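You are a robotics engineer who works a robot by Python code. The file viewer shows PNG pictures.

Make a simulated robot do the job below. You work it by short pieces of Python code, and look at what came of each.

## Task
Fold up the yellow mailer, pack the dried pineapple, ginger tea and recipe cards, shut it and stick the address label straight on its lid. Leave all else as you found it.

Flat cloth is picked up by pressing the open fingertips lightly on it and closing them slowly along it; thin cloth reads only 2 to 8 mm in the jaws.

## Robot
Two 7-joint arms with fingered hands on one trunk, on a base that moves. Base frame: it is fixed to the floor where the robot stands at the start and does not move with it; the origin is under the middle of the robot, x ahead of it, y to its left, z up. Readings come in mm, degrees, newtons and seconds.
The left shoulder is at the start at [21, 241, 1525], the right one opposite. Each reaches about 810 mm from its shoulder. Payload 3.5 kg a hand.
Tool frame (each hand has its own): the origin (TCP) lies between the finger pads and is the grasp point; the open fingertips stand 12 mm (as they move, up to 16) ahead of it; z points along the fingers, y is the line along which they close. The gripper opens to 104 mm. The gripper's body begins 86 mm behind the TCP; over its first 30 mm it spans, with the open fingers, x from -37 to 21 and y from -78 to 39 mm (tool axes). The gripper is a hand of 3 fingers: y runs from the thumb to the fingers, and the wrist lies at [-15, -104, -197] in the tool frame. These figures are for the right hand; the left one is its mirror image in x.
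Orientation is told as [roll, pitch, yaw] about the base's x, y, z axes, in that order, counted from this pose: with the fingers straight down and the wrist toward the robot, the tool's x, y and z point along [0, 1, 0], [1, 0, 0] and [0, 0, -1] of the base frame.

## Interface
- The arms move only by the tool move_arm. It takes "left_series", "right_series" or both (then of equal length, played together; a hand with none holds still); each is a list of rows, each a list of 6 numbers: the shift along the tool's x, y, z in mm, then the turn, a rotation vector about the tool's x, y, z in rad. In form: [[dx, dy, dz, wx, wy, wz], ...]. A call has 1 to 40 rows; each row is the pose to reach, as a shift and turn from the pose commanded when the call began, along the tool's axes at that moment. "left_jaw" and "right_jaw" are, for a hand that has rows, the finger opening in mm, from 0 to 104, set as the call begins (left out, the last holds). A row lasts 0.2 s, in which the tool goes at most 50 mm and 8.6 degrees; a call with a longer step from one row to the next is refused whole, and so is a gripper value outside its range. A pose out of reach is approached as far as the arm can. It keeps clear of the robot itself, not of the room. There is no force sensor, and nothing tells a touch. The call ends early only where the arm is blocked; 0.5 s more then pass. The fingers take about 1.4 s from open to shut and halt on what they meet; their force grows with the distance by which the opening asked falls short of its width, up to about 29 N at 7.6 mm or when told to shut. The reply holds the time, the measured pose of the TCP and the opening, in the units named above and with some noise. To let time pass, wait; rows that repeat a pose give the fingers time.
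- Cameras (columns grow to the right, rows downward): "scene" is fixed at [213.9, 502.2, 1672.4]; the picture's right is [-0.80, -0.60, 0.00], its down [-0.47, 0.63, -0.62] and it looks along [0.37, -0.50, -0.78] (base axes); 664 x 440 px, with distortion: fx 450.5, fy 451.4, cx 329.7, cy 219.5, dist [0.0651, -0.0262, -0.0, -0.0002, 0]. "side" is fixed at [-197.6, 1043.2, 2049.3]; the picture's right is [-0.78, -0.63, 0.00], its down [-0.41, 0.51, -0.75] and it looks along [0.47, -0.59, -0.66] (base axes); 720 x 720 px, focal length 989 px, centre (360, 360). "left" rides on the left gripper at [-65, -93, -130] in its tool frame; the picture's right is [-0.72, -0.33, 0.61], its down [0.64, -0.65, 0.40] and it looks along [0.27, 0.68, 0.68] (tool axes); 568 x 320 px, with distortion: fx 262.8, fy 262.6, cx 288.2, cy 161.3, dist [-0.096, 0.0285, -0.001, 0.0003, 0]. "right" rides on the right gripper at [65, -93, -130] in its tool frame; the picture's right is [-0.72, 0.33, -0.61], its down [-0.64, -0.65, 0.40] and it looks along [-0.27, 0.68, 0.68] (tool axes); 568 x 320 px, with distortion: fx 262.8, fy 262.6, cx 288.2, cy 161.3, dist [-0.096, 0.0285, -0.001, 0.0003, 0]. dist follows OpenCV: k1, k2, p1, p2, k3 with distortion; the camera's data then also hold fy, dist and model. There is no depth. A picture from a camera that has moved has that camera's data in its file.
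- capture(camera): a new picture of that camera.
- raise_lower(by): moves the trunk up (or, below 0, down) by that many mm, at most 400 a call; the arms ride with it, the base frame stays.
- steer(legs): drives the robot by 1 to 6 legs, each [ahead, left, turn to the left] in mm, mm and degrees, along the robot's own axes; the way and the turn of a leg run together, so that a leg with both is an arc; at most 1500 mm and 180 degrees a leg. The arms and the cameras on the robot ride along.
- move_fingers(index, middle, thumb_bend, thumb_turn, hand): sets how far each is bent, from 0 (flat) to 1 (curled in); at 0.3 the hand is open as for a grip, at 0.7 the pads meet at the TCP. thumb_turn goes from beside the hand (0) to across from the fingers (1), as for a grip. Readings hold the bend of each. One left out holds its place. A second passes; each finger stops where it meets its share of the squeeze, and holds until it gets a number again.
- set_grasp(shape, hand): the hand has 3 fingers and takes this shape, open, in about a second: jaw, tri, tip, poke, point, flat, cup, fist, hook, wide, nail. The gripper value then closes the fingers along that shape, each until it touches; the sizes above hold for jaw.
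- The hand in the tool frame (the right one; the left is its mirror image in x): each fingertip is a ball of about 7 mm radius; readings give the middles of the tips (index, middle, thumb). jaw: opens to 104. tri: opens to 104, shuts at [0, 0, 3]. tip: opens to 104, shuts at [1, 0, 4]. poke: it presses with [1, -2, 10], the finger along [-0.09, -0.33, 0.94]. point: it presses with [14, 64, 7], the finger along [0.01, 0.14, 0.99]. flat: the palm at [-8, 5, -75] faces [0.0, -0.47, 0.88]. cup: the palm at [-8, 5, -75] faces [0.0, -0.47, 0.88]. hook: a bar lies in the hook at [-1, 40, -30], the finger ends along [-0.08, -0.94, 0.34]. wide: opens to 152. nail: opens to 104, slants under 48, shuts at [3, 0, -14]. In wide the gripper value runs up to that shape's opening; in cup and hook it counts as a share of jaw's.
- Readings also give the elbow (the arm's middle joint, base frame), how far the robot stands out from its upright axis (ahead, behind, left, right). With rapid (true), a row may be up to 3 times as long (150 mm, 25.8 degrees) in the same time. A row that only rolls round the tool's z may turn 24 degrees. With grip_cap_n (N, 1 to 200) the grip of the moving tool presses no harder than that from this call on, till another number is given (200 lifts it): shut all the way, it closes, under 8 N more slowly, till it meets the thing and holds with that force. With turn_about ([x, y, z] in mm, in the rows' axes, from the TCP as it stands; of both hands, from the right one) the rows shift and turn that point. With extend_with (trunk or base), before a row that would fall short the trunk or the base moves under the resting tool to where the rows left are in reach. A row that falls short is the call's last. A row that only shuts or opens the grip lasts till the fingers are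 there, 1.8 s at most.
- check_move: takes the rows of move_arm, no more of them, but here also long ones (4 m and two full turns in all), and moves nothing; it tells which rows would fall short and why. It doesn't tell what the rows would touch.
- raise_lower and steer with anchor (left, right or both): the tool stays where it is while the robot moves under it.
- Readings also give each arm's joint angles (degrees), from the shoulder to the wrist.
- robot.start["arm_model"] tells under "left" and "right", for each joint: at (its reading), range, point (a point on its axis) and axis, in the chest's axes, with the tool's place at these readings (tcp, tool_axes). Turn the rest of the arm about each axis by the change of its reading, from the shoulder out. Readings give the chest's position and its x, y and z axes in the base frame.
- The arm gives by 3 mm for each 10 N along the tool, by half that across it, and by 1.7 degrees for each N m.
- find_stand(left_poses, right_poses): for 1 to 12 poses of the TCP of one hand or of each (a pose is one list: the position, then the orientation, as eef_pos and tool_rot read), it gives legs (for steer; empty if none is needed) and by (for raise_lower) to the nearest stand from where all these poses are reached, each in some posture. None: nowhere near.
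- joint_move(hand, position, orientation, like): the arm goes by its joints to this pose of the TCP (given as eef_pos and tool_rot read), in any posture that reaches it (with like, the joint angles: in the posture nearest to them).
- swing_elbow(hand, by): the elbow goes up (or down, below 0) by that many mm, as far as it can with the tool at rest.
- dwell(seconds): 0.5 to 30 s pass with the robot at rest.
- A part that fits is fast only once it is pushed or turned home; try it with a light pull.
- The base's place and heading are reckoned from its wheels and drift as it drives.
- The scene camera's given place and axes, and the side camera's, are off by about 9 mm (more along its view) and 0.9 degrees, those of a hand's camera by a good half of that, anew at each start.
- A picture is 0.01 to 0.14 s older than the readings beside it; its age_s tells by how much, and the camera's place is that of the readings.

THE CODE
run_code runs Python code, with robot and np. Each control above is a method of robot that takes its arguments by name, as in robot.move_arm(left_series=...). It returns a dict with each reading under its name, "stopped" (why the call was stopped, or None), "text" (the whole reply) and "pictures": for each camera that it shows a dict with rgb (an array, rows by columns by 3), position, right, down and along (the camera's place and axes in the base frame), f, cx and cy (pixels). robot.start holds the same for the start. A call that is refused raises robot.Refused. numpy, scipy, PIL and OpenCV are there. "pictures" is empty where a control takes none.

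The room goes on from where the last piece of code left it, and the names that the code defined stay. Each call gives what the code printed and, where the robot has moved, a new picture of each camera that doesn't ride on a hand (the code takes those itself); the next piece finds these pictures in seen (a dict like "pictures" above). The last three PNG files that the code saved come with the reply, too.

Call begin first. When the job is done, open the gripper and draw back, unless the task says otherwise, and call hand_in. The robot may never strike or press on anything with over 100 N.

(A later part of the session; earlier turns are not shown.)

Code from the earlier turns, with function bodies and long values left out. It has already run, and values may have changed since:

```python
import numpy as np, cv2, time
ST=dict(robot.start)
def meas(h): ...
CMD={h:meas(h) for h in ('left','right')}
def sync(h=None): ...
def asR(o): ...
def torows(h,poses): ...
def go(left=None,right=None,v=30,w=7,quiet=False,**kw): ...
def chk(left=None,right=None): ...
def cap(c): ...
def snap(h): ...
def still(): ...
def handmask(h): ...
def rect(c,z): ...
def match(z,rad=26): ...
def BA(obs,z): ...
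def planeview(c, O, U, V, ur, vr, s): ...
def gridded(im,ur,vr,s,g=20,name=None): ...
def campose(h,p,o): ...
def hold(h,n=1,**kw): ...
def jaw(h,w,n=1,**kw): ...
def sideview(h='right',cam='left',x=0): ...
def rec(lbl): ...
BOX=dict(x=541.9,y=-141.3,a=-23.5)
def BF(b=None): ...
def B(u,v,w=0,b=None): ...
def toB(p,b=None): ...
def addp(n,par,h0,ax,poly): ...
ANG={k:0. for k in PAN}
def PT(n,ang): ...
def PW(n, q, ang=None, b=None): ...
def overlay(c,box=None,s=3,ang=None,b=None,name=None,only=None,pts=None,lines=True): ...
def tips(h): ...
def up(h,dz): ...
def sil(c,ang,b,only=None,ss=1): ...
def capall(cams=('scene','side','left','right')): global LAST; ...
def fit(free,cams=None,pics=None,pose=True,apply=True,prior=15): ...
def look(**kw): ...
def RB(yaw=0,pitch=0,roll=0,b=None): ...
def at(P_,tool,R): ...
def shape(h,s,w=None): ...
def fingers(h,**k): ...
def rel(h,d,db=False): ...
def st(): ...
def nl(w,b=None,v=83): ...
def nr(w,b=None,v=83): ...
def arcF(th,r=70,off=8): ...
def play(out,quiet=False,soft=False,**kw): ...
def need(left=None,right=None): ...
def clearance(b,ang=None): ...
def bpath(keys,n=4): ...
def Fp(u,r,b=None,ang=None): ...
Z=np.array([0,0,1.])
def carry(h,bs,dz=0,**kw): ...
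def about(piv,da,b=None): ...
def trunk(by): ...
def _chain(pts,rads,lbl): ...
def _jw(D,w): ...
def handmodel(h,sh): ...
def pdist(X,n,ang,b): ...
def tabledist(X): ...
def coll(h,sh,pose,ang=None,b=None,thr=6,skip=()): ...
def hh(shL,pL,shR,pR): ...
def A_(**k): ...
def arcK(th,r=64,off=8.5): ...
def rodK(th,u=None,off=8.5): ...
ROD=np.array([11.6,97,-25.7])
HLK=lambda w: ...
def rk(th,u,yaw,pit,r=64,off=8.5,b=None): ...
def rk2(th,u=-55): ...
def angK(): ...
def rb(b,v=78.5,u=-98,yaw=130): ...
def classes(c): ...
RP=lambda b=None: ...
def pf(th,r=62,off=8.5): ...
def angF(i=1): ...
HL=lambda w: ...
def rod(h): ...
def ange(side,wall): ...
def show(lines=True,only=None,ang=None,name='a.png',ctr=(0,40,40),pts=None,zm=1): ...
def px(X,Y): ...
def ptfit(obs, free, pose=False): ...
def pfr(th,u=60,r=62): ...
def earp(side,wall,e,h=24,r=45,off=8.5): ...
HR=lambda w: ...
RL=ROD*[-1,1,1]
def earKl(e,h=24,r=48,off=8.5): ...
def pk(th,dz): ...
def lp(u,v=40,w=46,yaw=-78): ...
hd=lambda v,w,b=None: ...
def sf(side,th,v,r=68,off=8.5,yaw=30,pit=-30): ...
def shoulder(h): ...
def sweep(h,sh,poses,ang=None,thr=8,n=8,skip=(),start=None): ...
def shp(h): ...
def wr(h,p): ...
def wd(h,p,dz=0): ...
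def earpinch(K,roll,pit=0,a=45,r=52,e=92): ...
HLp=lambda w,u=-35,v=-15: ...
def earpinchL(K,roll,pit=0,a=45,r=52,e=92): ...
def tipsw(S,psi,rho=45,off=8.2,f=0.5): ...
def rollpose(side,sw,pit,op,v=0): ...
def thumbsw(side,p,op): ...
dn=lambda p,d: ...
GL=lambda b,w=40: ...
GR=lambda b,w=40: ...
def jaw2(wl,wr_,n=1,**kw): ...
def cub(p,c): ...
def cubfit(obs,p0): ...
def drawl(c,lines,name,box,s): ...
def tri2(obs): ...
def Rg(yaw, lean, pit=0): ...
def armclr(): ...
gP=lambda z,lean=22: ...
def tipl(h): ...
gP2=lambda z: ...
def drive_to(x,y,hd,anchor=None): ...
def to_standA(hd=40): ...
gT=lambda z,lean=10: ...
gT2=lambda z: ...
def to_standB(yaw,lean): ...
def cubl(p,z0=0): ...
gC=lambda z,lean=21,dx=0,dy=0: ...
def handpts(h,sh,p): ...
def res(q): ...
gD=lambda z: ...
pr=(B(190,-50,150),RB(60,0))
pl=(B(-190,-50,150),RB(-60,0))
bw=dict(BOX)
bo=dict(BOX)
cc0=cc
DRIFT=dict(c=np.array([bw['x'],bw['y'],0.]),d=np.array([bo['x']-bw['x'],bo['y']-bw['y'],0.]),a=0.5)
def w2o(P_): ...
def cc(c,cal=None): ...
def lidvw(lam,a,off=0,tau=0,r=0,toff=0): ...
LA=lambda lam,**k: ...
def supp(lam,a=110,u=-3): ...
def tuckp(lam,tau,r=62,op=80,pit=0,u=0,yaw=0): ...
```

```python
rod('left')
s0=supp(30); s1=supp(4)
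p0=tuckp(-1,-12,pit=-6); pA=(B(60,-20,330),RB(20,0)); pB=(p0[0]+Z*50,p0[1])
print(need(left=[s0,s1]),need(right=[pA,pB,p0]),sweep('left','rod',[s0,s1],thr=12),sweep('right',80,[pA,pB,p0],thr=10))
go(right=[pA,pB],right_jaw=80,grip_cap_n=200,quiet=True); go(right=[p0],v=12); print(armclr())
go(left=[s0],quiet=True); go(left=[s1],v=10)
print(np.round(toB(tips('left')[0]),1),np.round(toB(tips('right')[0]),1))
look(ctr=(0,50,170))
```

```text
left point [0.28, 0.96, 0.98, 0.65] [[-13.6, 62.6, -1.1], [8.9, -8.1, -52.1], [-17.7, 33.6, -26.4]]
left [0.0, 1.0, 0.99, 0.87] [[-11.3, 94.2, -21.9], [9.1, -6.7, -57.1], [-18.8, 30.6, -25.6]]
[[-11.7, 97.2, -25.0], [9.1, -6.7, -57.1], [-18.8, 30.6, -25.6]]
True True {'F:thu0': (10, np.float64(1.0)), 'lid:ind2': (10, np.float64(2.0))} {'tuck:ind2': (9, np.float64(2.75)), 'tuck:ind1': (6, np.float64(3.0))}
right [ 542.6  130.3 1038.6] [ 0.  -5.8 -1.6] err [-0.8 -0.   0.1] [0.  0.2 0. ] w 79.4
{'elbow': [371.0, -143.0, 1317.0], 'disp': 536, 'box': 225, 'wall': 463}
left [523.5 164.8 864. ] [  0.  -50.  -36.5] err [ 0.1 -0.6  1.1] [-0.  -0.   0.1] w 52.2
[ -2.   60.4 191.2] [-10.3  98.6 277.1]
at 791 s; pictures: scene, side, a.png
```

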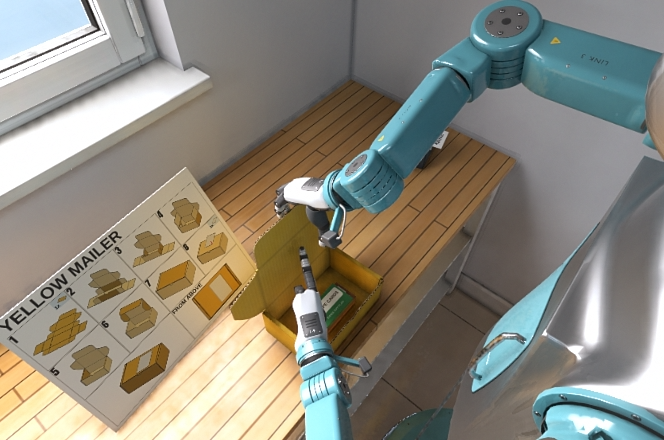

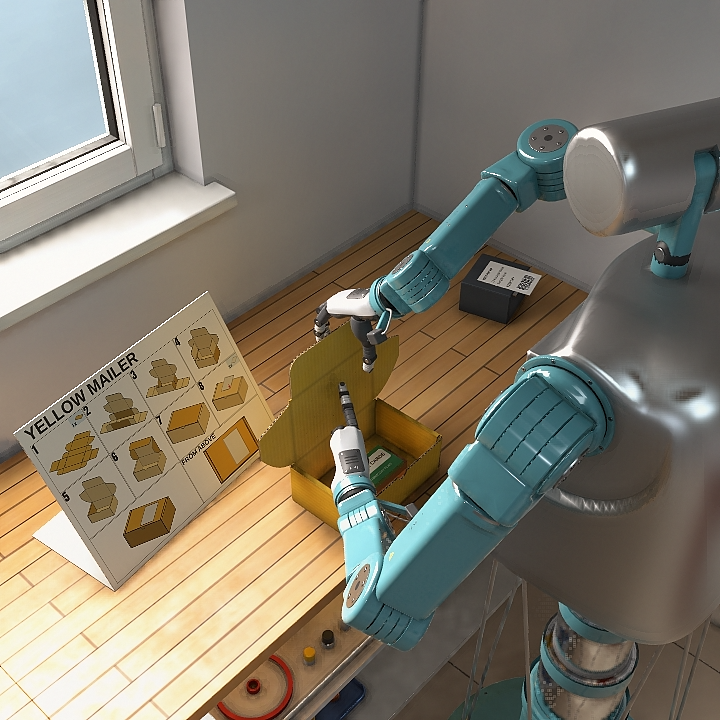

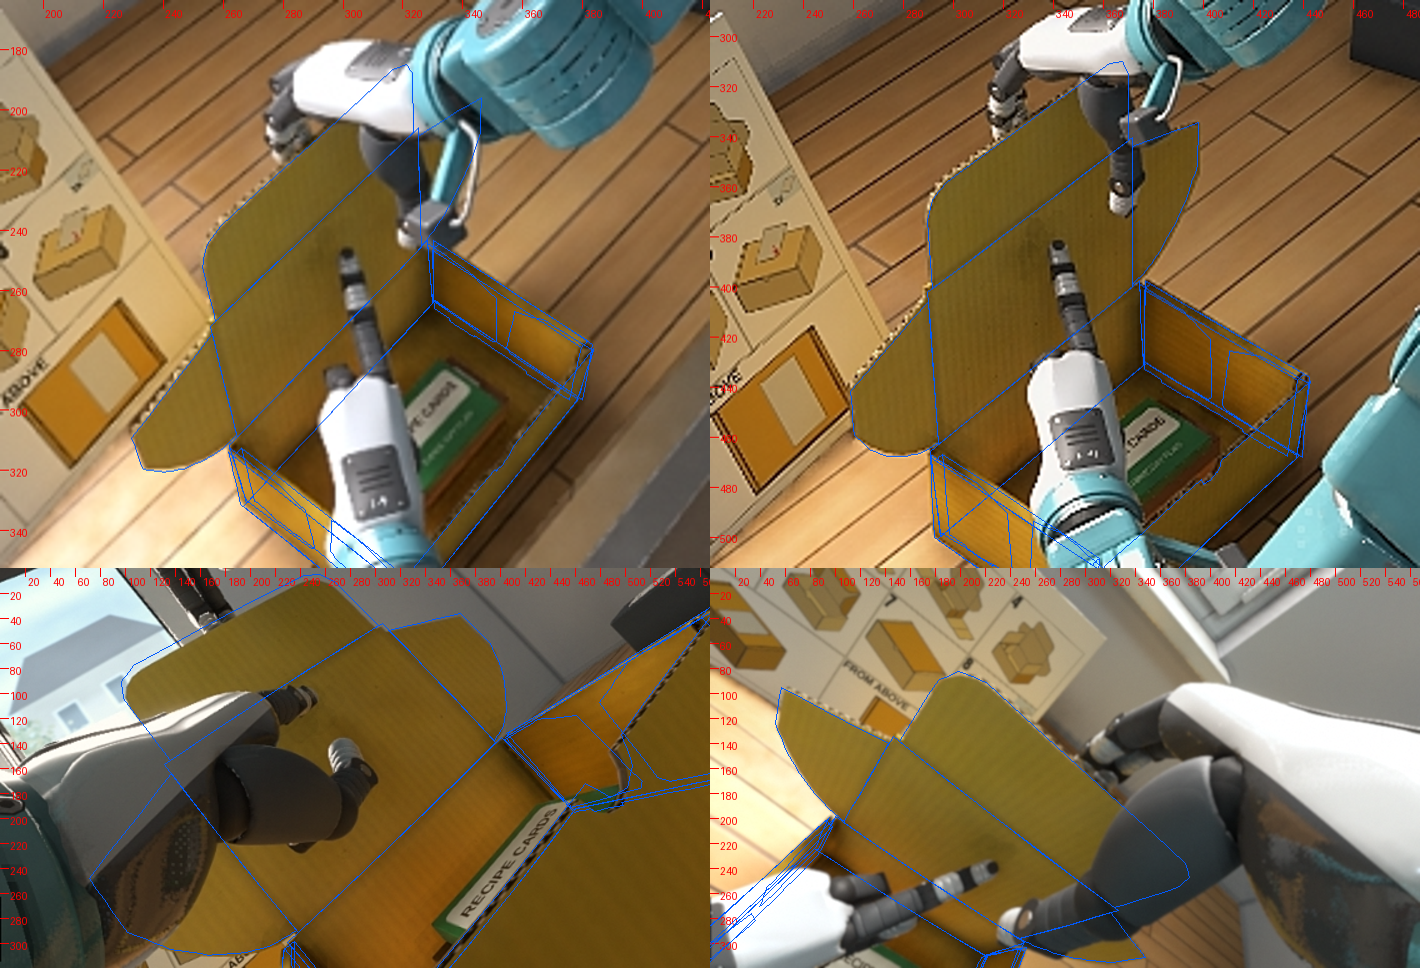

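```python
go(right=[tuckp(l,t,pit=p) for l,t,p in [(0,-3,-5),(4,4,-4),(6,15,-3),(7,30,-1),(8,45,0)]],v=6)
print(np.round(toB(tips('left')[0]),1),np.round(toB(tips('right')[0]),1),ST['left_fingertips'][0])
ANG.update(LA(8,tuck=45))
capall(); fit(['lid','tuck'],pose=True); show(ctr=(0,30,130))
```

```text
right [ 457.   132.4 1027.2] [-0.2 -0.3 -1.5] err [ 1.3 -0.4 -0.2] [-0.2 -0.3  0.1] w 79.2
[ -1.8  57.6 184.2] [ -8.4  13.2 260. ] [-9.0, 90.5, -19.1]
fit {'x': 515.2, 'y': 127.8, 'a': -1.3} {'lid': 20.7, 'tuck': 30.9} cost 1022
at 795 s; pictures: scene, side, a.png
```

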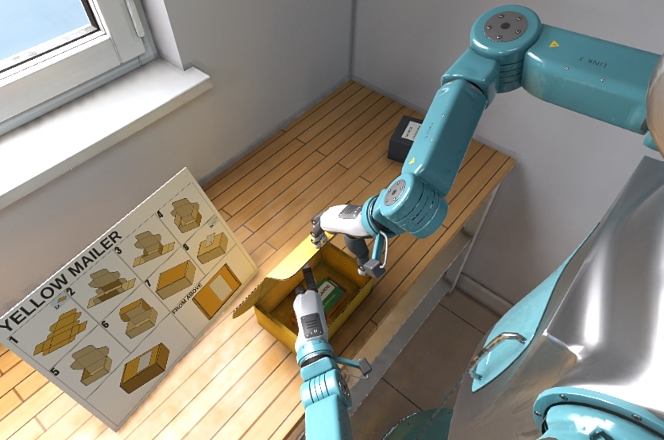

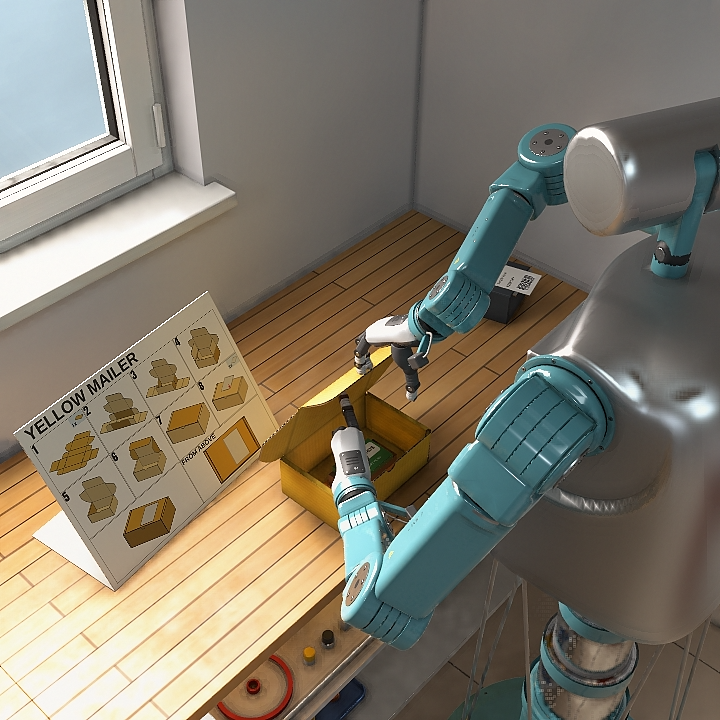

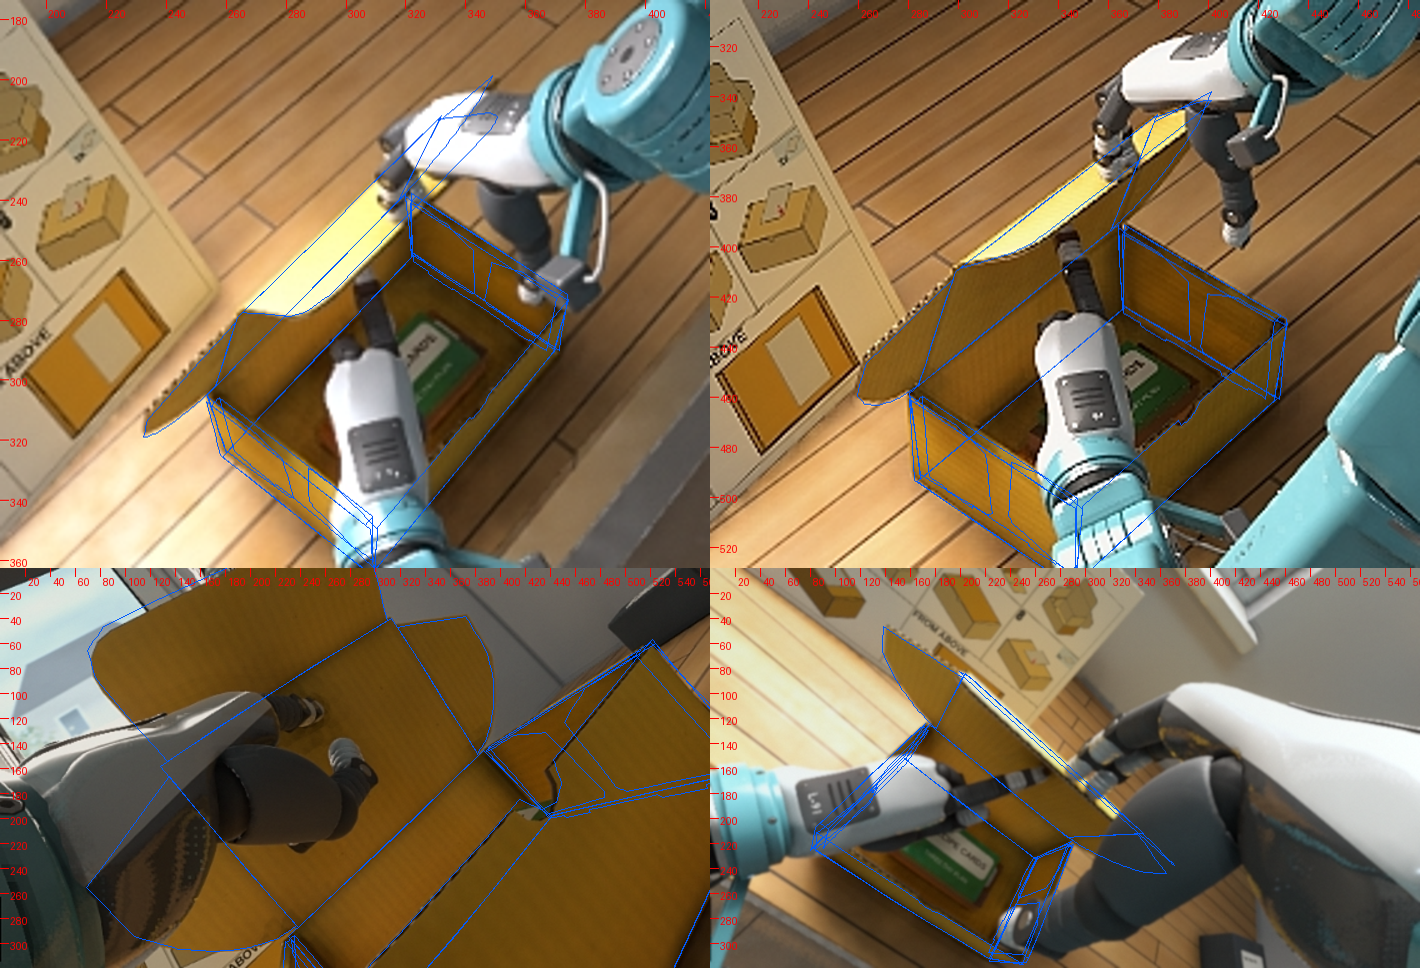

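```python
lam=ANG['lid']+ANG['K']-90; print(lam)
go(right=[tuckp(l,t,r=r) for l,t,r in [(17.5,40,64),(18.5,50,62),(19,60,61),(19.5,70,60)]],v=6)
print(np.round(toB(tips('left')[0]),1),np.round(toB(tips('right')[0]),1),ST['left_fingertips'][0])
ANG.update(LA(22,tuck=65)); BOX['x']+=5
capall(); fit(['lid','tuck'],pose=True); show(ctr=(0,30,130))
print(coll('left','rod',meas('left'),thr=20))
```

```text
16.787307952618875
right [438.1 132.2 987.5] [-0.3  0.  -1.3] err [-0.   0.1  1.7] [-0.3  0.   0. ] w 79.9
[ -6.1  38.2 189.7] [ -8.8 -30.  220.1] [-4.7, 95.0, -22.8]
fit {'x': 516.9, 'y': 127.4, 'a': -2.8} {'lid': 21.8, 'tuck': 74.7} cost 1019
{'lid:ind2': -1, 'tuck:ind2': 10, 'tuck:mid0': 17, 'tuck:palm0': 18}
at 798 s; pictures: scene, side, a.png
```

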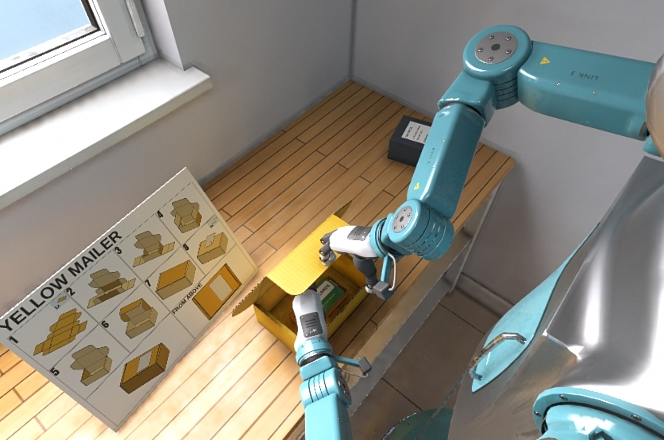

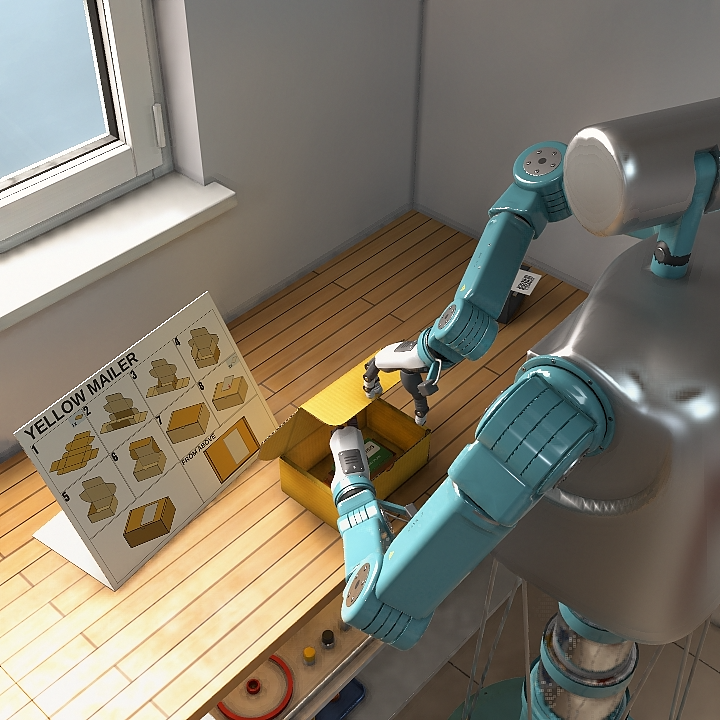

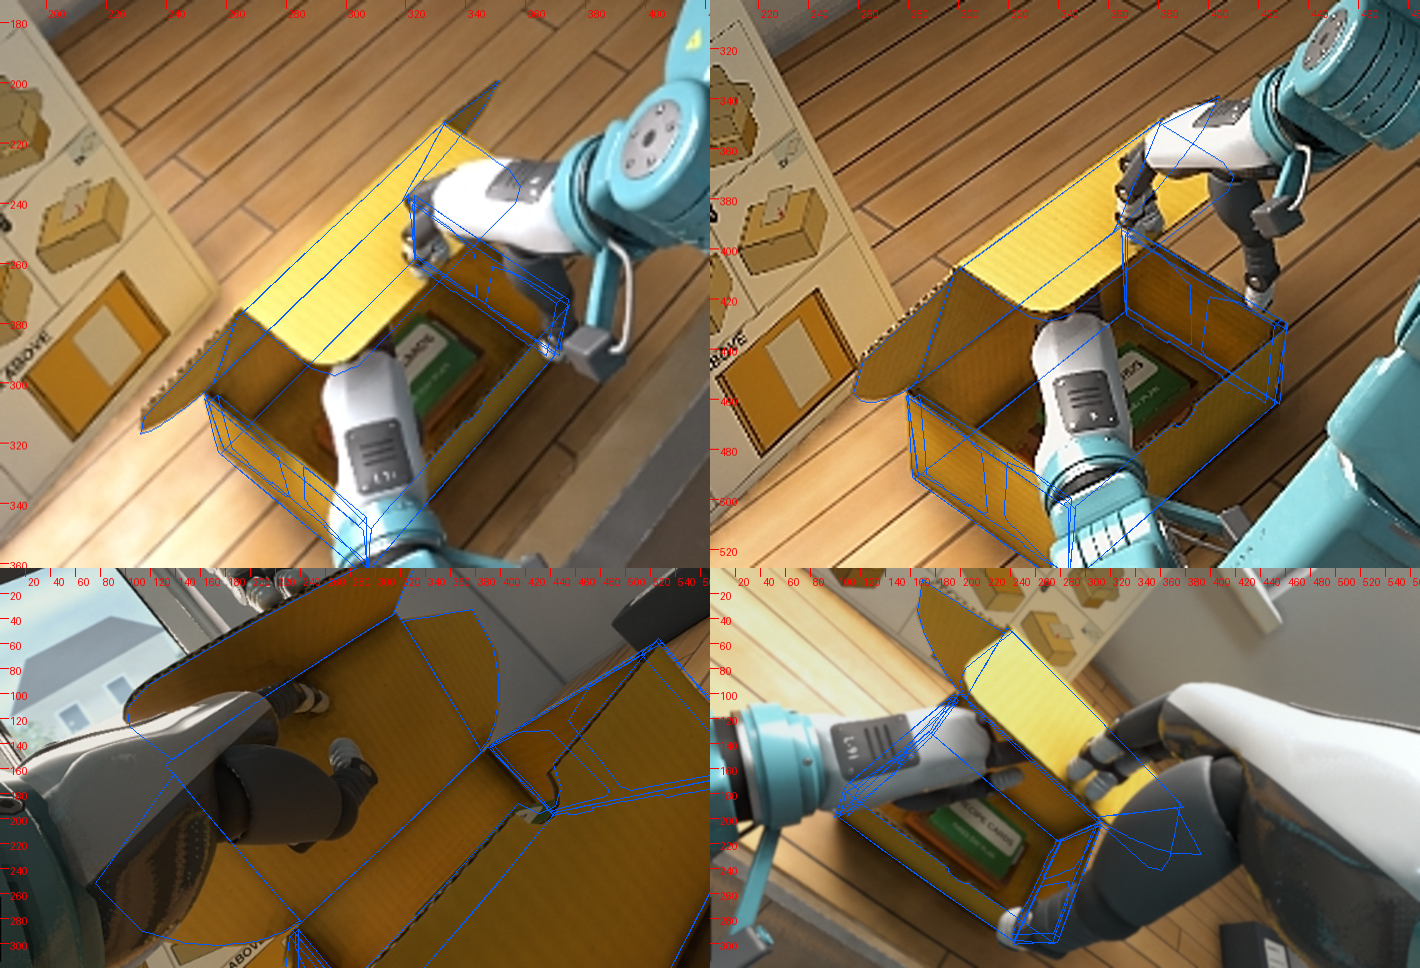

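```python
ANG['tuck']=73
for a in (95,90,85):
  for pit in (-50,-45,-40):
    v,w=lidvw(17,a,-8.2); p=at(B(-3,v,w),RL,RB(-35,pit))
    print(a,pit,coll('left','rod',p,LA(18,tuck=104),thr=12),hh('rod',p,80,tuckp(18,104,r=58))[0])
```

```text
95 -50 {'lid:ind2': -2, 'tuck:ind0': 4, 'tuck:mid0': 9, 'tuck:palm0': 4} 24
95 -45 {'lid:ind2': -2, 'tuck:ind0': -3, 'tuck:mid0': 3, 'tuck:palm0': -4} 21
95 -40 {'lid:ind2': -1, 'tuck:ind0': -9, 'tuck:mid0': -4, 'tuck:palm0': -11} 19
90 -50 {'F:wrist0': 10, 'lid:ind2': -1, 'tuck:ind0': 9, 'tuck:palm0': 9, 'Sl:wrist0': 12} 27
90 -45 {'lid:ind2': -1, 'tuck:ind0': 2, 'tuck:mid0': 7, 'tuck:palm0': 1} 24
90 -40 {'lid:ind2': -1, 'tuck:ind0': -5, 'tuck:mid0': 1, 'tuck:palm0': -7} 22
85 -50 {'F:wrist0': 6, 'lid:ind2': -1, 'eFl:wrist0': 8, 'Sl:wrist0': 7, 'Pl:wrist0': 10} 32
85 -45 {'lid:ind2': -1, 'tuck:ind0': 7, 'tuck:palm0': 5} 28
85 -40 {'lid:ind2': -1, 'tuck:ind0': 0, 'tuck:mid0': 6, 'tuck:palm0': -3} 25
at 798 s; pictures: none, as the robot has not moved
```

```python
v,w=lidvw(17.5,90,-8.2); p=at(B(-3,v,w),RL,RB(-35,-49))
go(left=[p],v=5)
go(right=[tuckp(l,t,r=r) for l,t,r in [(18.5,80,60),(18,90,59),(17.5,98,58),(17.5,105,58)]],v=5)
print(np.round(toB(tips('left')[0]),1),np.round(toB(tips('right')[0]),1),ST['left_fingertips'][0])
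ANG.update(LA(18,tuck=103))
capall(); fit(['lid','tuck'],pose=True); show(ctr=(0,30,130))
```

```text
left [529.9 164.7 837.6] [ -0.2 -49.5 -37.6] err [ 0.1  0.  -0.3] [-0.4 -0.3  0. ] w 51.2
right [451.3 132.  955.2] [-0.1 -0.3 -2.7] err [ 0.3 -1.1  0.9] [-0.1 -0.3  0.1] w 82.2
[ -3.2  41.2 163.2] [ -7.3 -19.5 186.9] [-11.6, 96.4, -25.2]
fit {'x': 517.5, 'y': 127.0, 'a': -2.7} {'lid': 18.1, 'tuck': 103.0} cost 1565
at 802 s; pictures: scene, side, a.png
```

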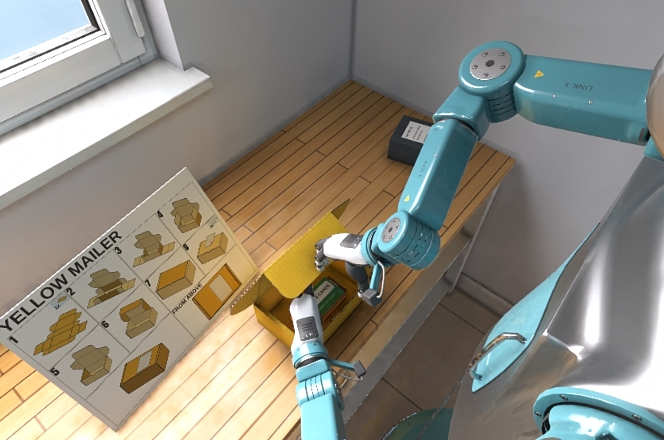

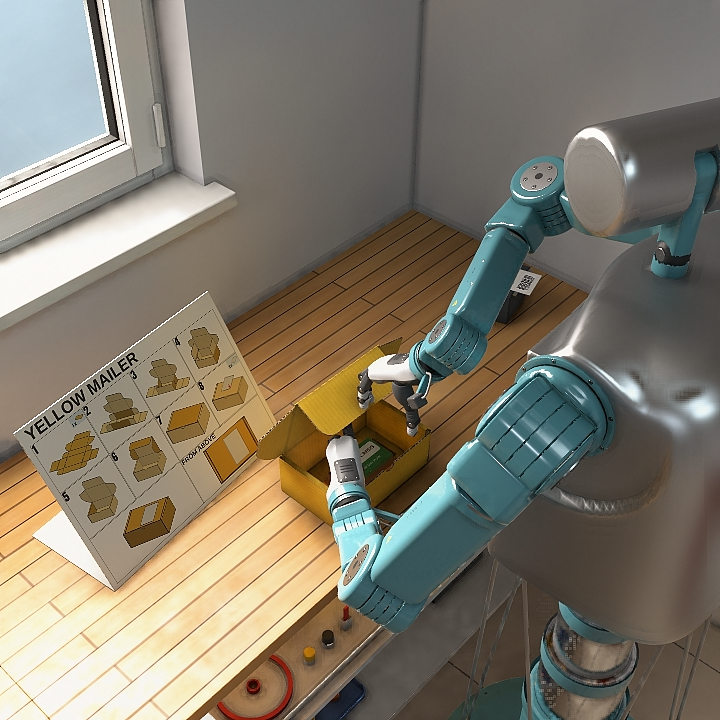

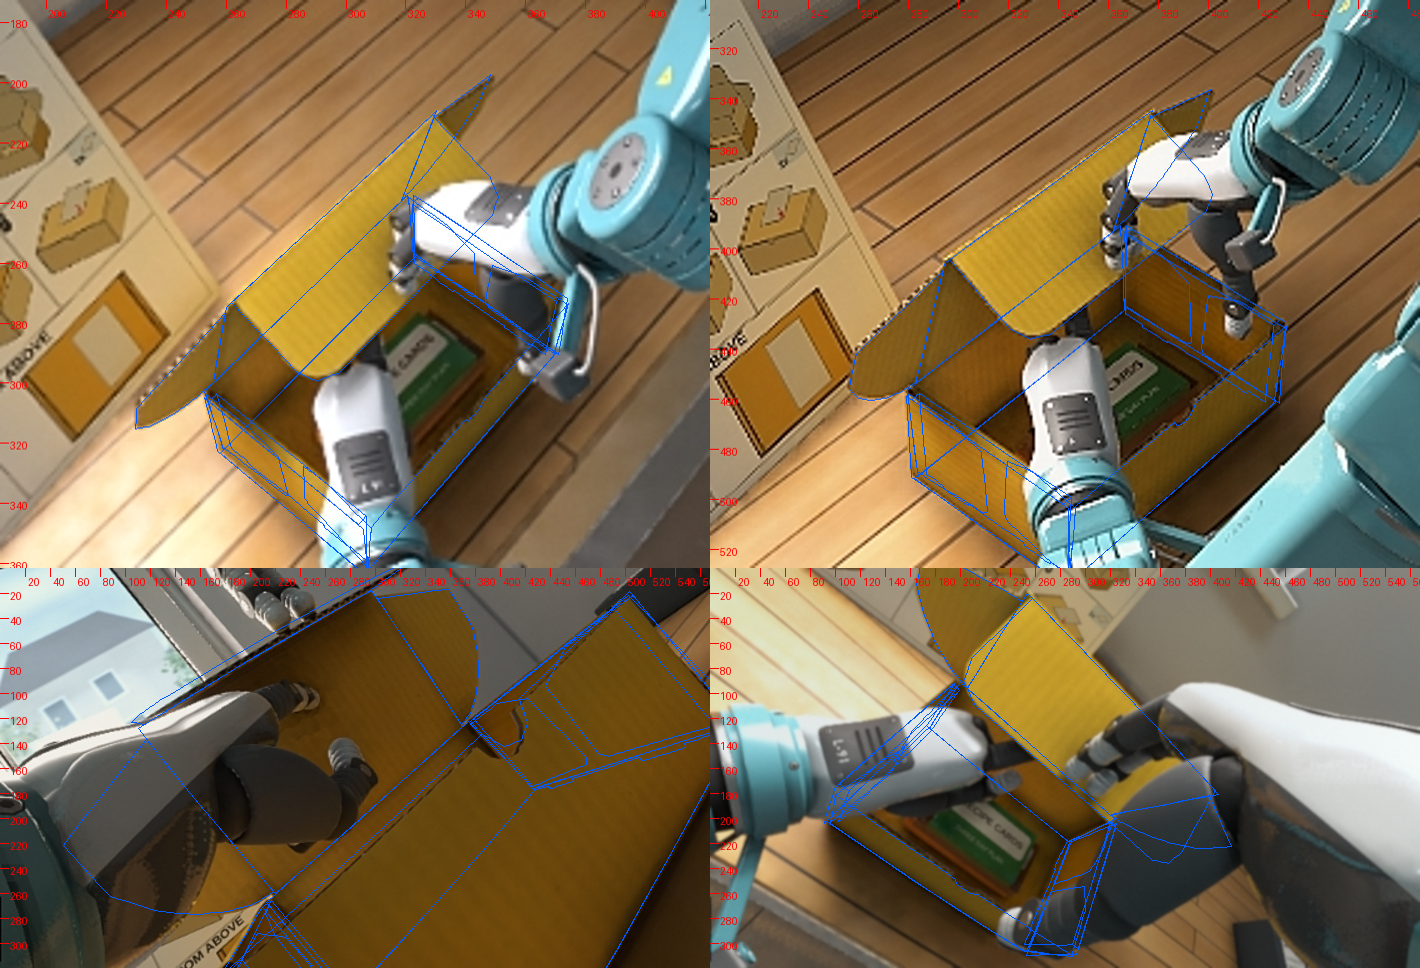

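```python
go(right=[tuckp(l,t,r=r) for l,t,r in [(15,95,61),(13,80,62),(10,65,63),(8,50,66)]],v=7,quiet=True)
go(right=[(CMD['right'][0]+Z*40,CMD['right'][1])],v=12,quiet=True)
go(left=[at(B(-50,-30,180),RL,RB(-35,-45)),at(B(-200,-60,190),RL,RB(-60,-15))],v=18,quiet=True)
go(right=[(B(190,-60,250),RB(55,0))],quiet=True)
ANG.update(LA(5,tuck=66))
capall(); fit(['lid','tuck'],pose=True); show(ctr=(0,30,130))
```

```text
fit {'x': 517.9, 'y': 127.0, 'a': -3.3} {'lid': 9.4, 'tuck': 69.4} cost 1263
at 812 s; pictures: scene, side, a.png
```

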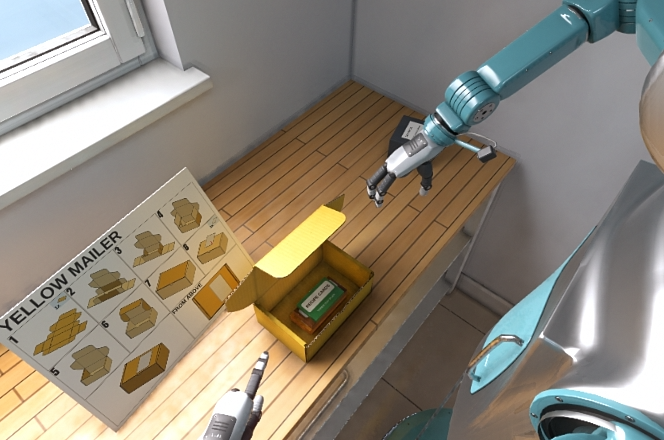

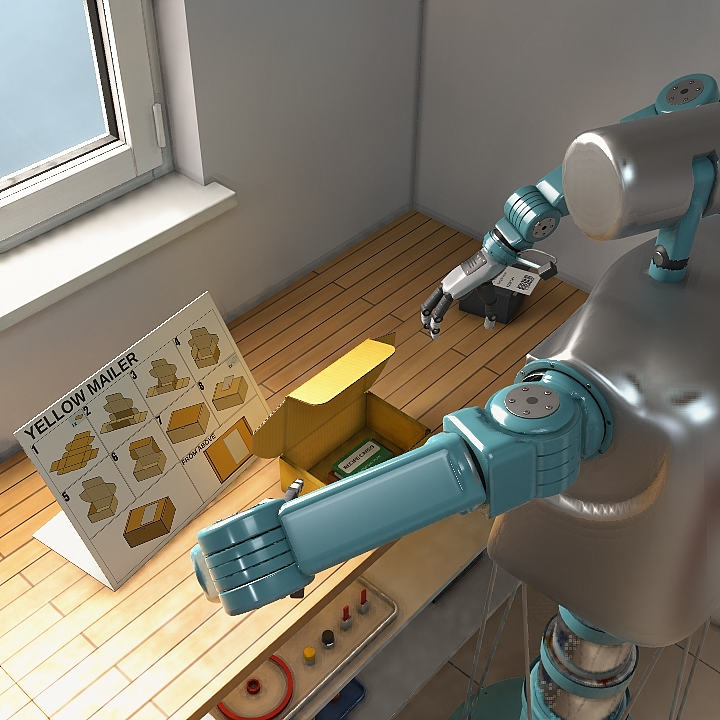

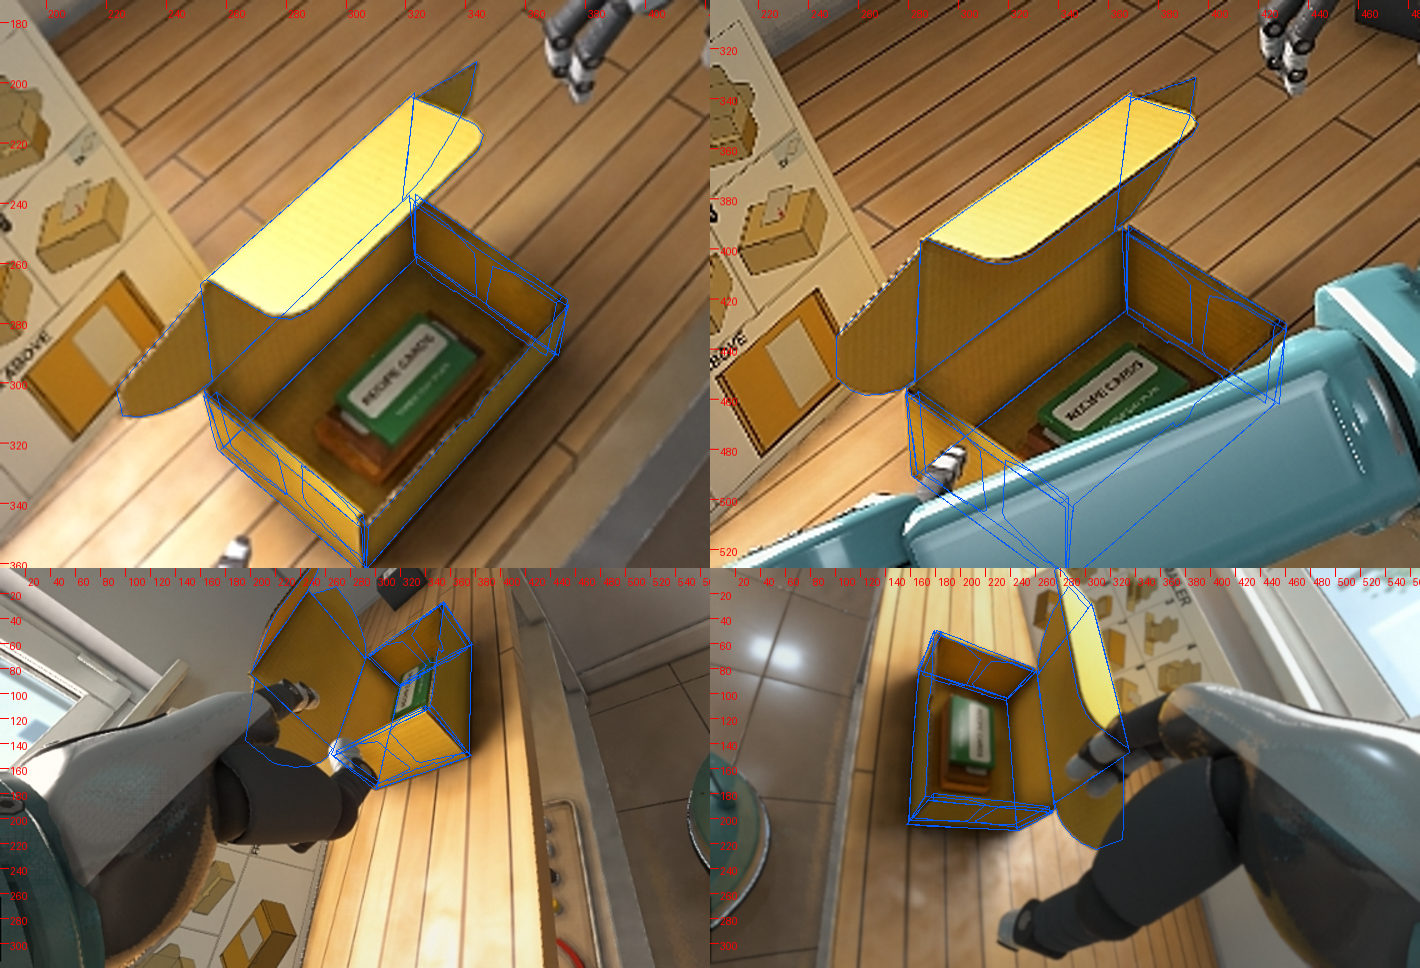

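```python
shape('left','jaw',40)
GL=lambda b,w=40,v=-25:(B(-107.7,v,w,b),RB(-90,0,5,b)); GR=lambda b,w=40,v=-25:(B(107.7,v,w,b),RB(90,0,-5,b))
b0=dict(BOX); b1=dict(x=478,y=130,a=-2.0)
print(np.round(toB(wr('left',GL(b0)))),np.round(toB(wr('right',GR(b0)))))
print(sweep('left',40,[GL(b0,110),GL(b0)],thr=12,skip=('Sl','Il','Pl','eFl','eKl')),sweep('right',40,[GR(b0,110),GR(b0)],thr=12,skip=('Sr','Ir','Pr','eFr','eKr')))
go(left=[GL(b0,115)],right=[GR(b0,115)],right_jaw=40,quiet=True)
trunk(-110)
print(need(left=[GL(b0),GL(b1)],right=[GR(b0),GR(b1)]))
go(left=[GL(b0,42)],right=[GR(b0,44)],v=15,quiet=True)
jaw2(0,0,grip_cap_n=20)
go(left=[GL(b0,47)],right=[GR(b0,49)],v=3,quiet=True)
go(left=[GL(b1,47)],right=[GR(b1,49)],v=8,quiet=True)
go(left=[GL(b1,41)],right=[GR(b1,39)],v=3)
BOX.update(b1)
jaw('left',40)
go(left=[up('left',100)],v=20,quiet=True)
go(left=[(B(-260,-30,150),RB(-85,-15))],quiet=True)
rod('left')
capall(); fit(['lid','tuck'],pose=True); show(ctr=(0,30,130))
```

```text
left jaw [0.55, 0.54, 0.54, 1.0] [[-6.5, 26.6, 3.5], [11.0, 28.2, 4.3], [0.2, -28.5, 2.8]]
[-212.  -27.  238.] [212. -27. 238.]
{} {'tuck:mid0': (10, np.float64(0.62)), 'tuck:palm0': (8, np.float64(0.75))}
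stopped None [86.1, 134.1, 1218.1]
left [499.3 234.4 878.4] [  5.    0.  -93.2] err [ 0.2 -1.5  0.1] [ 0.  -0.   0.1] w 40.3
right [486.3  19.4 881.7] [-4.9  0.3 86.6] err [-0.5 -1.5  3.4] [-0.3  0.1 -0.1] w 40.6
True
None 2.8 7.6
left [456.8 236.6 804.9] [  5.   -0.3 -92.1] err [ 0.  -1.9  0.6] [-0.3  0.  -0.1] w 2.6
right [448.9  24.5 807.5] [-4.9 -0.1 87.7] err [-0.4  1.3  5.2] [ 0.1  0.1 -0.3] w 7.5
left point [0.26, 0.96, 1.0, 0.64] [[-14.1, 66.2, -2.3], [10.1, -7.9, -51.5], [-18.7, 32.7, -27.3]]
left [0.01, 1.0, 0.99, 0.87] [[-12.5, 94.7, -23.2], [9.8, -7.2, -56.6], [-18.0, 31.2, -27.5]]
[[-11.8, 97.0, -24.8], [9.8, -7.2, -56.6], [-18.0, 31.2, -27.5]]
fit {'x': 478.1, 'y': 130.5, 'a': -1.7} {'lid': 9.4, 'tuck': 67.0} cost 607
at 835 s; pictures: scene, side, a.png
```

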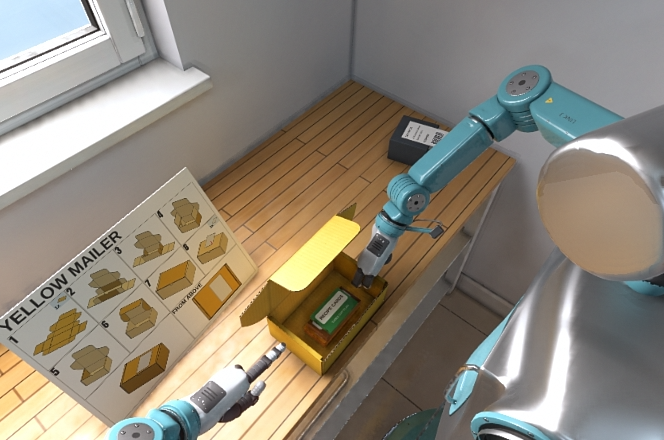

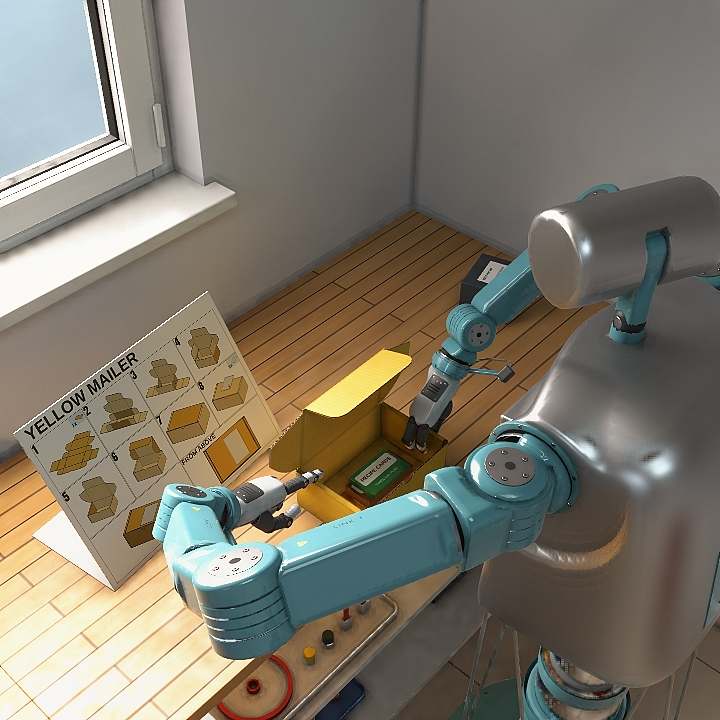

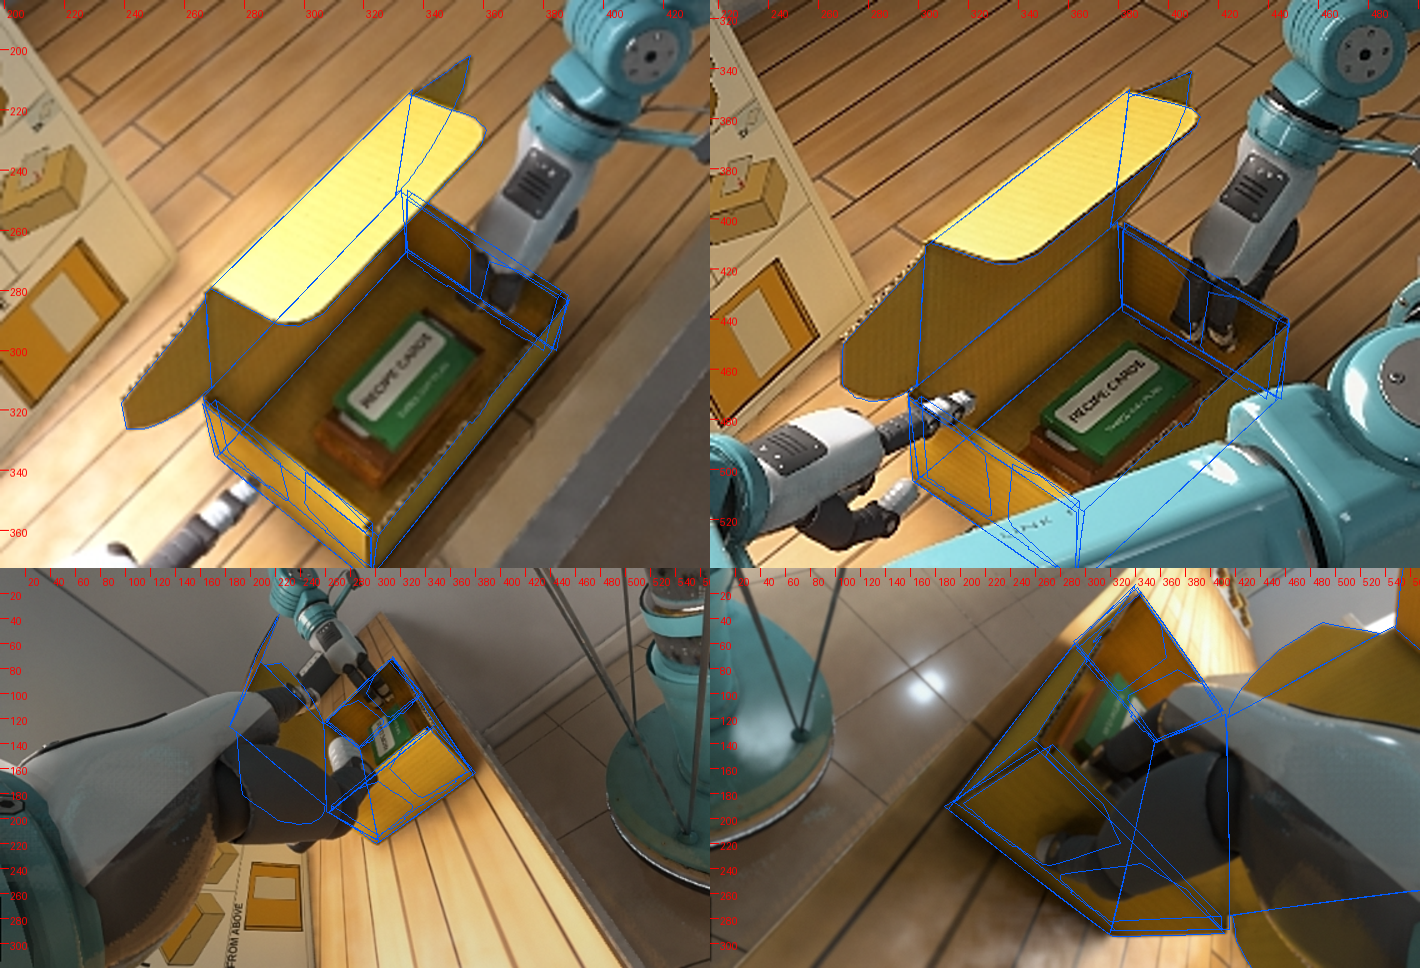

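```python
def wingp(side,om,lam,a=52,d=50,off=8.2,yaw=90,pit=-18):
    s=-1 if side=='l' else 1
    ang=LA(lam); ang['W'+side]=om
    P_=PW('W'+side,np.array([[s*(100+d),151.5+a,-off]]),ang)[0]
    return at(P_,RL if side=='l' else ROD,RB(s*yaw,pit))
WP=[(-20,5),(0,5),(20,8),(40,9),(60,9),(80,7),(100,4),(115,2),(130,0)]
for om,lam in WP:
    p=wingp('l',om,lam); print(om,np.round(toB(p[0]+asR(p[1])@RL)),wd('left',p),coll('left','rod',p,LA(lam,Wl=max(om,0)),thr=6))
w0=wingp('l',-20,5); wa=(w0[0]+(B(-60,-90,0)-B(0,0,0)),w0[1]); wb=(w0[0]+(B(-60,0,0)-B(0,0,0)),w0[1])
print(need(left=[wa,wb]+[wingp('l',o,l) for o,l in WP]),sweep('left','rod',[wa,wb,w0],thr=10))
X,r_,l_=handpts('left','rod',w0); print((X[:,0]+r_).max(),X[(X[:,0]+r_).argmax()])
```

```text
-20 [-144.   96.  135.] 564 {}
0 [-150.   79.  134.] 552 {'Wl:ind2': 0}
20 [-150.   59.  131.] 535 {'Wl:ind2': 0}
40 [-144.   42.  129.] 520 {'Wl:ind2': 0}
60 [-132.   29.  127.] 507 {'Wl:ind2': 0}
80 [-117.   22.  127.] 496 {'Wl:ind2': 0}
100 [-99.  21. 130.] 491 {'Wl:ind2': 0}
115 [-86.  25. 132.] 490 {'Wl:ind2': 0}
130 [-74.  32. 133.] 493 {'Wl:ind2': 0}
['left hand would fall short: row 2 (row 2: the arm is stretched; short by 4.0 mm and 0.0 degrees; another posture of the arm reaches the last pose; with extend_with the robot looks for a place from which the rows are in reach)']
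False {}
662.192933919617 [612.19293392 514.90201133 999.37473207]
at 835 s; pictures: scene, side
```

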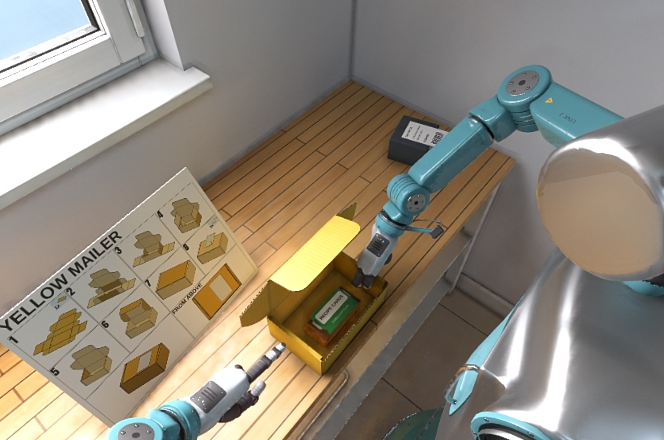

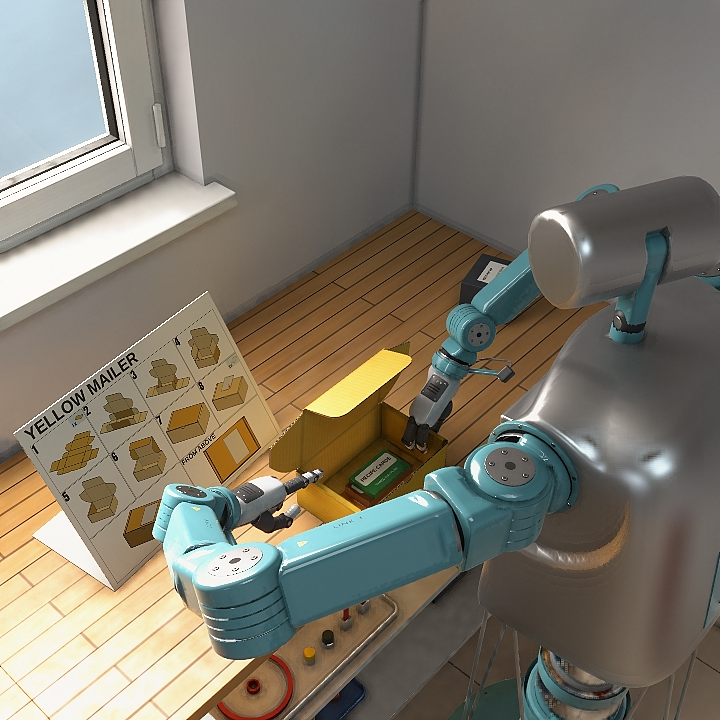

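```python
go(right=[rel('right',[0,0,-1.5],db=True)],v=2,quiet=True)
w0=wingp('l',-14,5); wa=(w0[0]+(B(-48,-90,0)-B(0,0,0)),w0[1]); wb=(w0[0]+(B(-48,-2,0)-B(0,0,0)),w0[1])
print(need(left=[wa,wb,w0]),sweep('left','rod',[wa,wb,w0],thr=10))
go(left=[wa,wb],v=20,quiet=True); go(left=[w0],v=12); print(ST['left_elbow'])
go(left=[wingp('l',o,l) for o,l in WP[1:6]],v=6)
print(np.round(toB(tips('left')[0]),1),ST['left_fingertips'][0])
ANG.update(LA(8,Wl=75))
capall(); fit(['lid','Wl'],pose=True); show(ctr=(-40,30,120))
```

```text
True {}
left [586.  356.7 842.7] [ -0.1 -17.9 -91.6] err [-1.7 -1.4 -1. ] [0.1 0.1 0.1] w 50.8
[362.3, 522.9, 1137.3]
left [517.4 328.2 835.3] [ -0.2 -18.2 -91.7] err [-0.2 -2.3 -0.7] [-0.2  0.2 -0. ] w 57.7
[-111.1   27.2  135.7] [-6.3, 103.2, -33.1]
fit {'x': 457.5, 'y': 133.9, 'a': 9.1} {'lid': 16.4, 'Wl': 6.7} cost 475
at 843 s; pictures: scene, side, a.png
```

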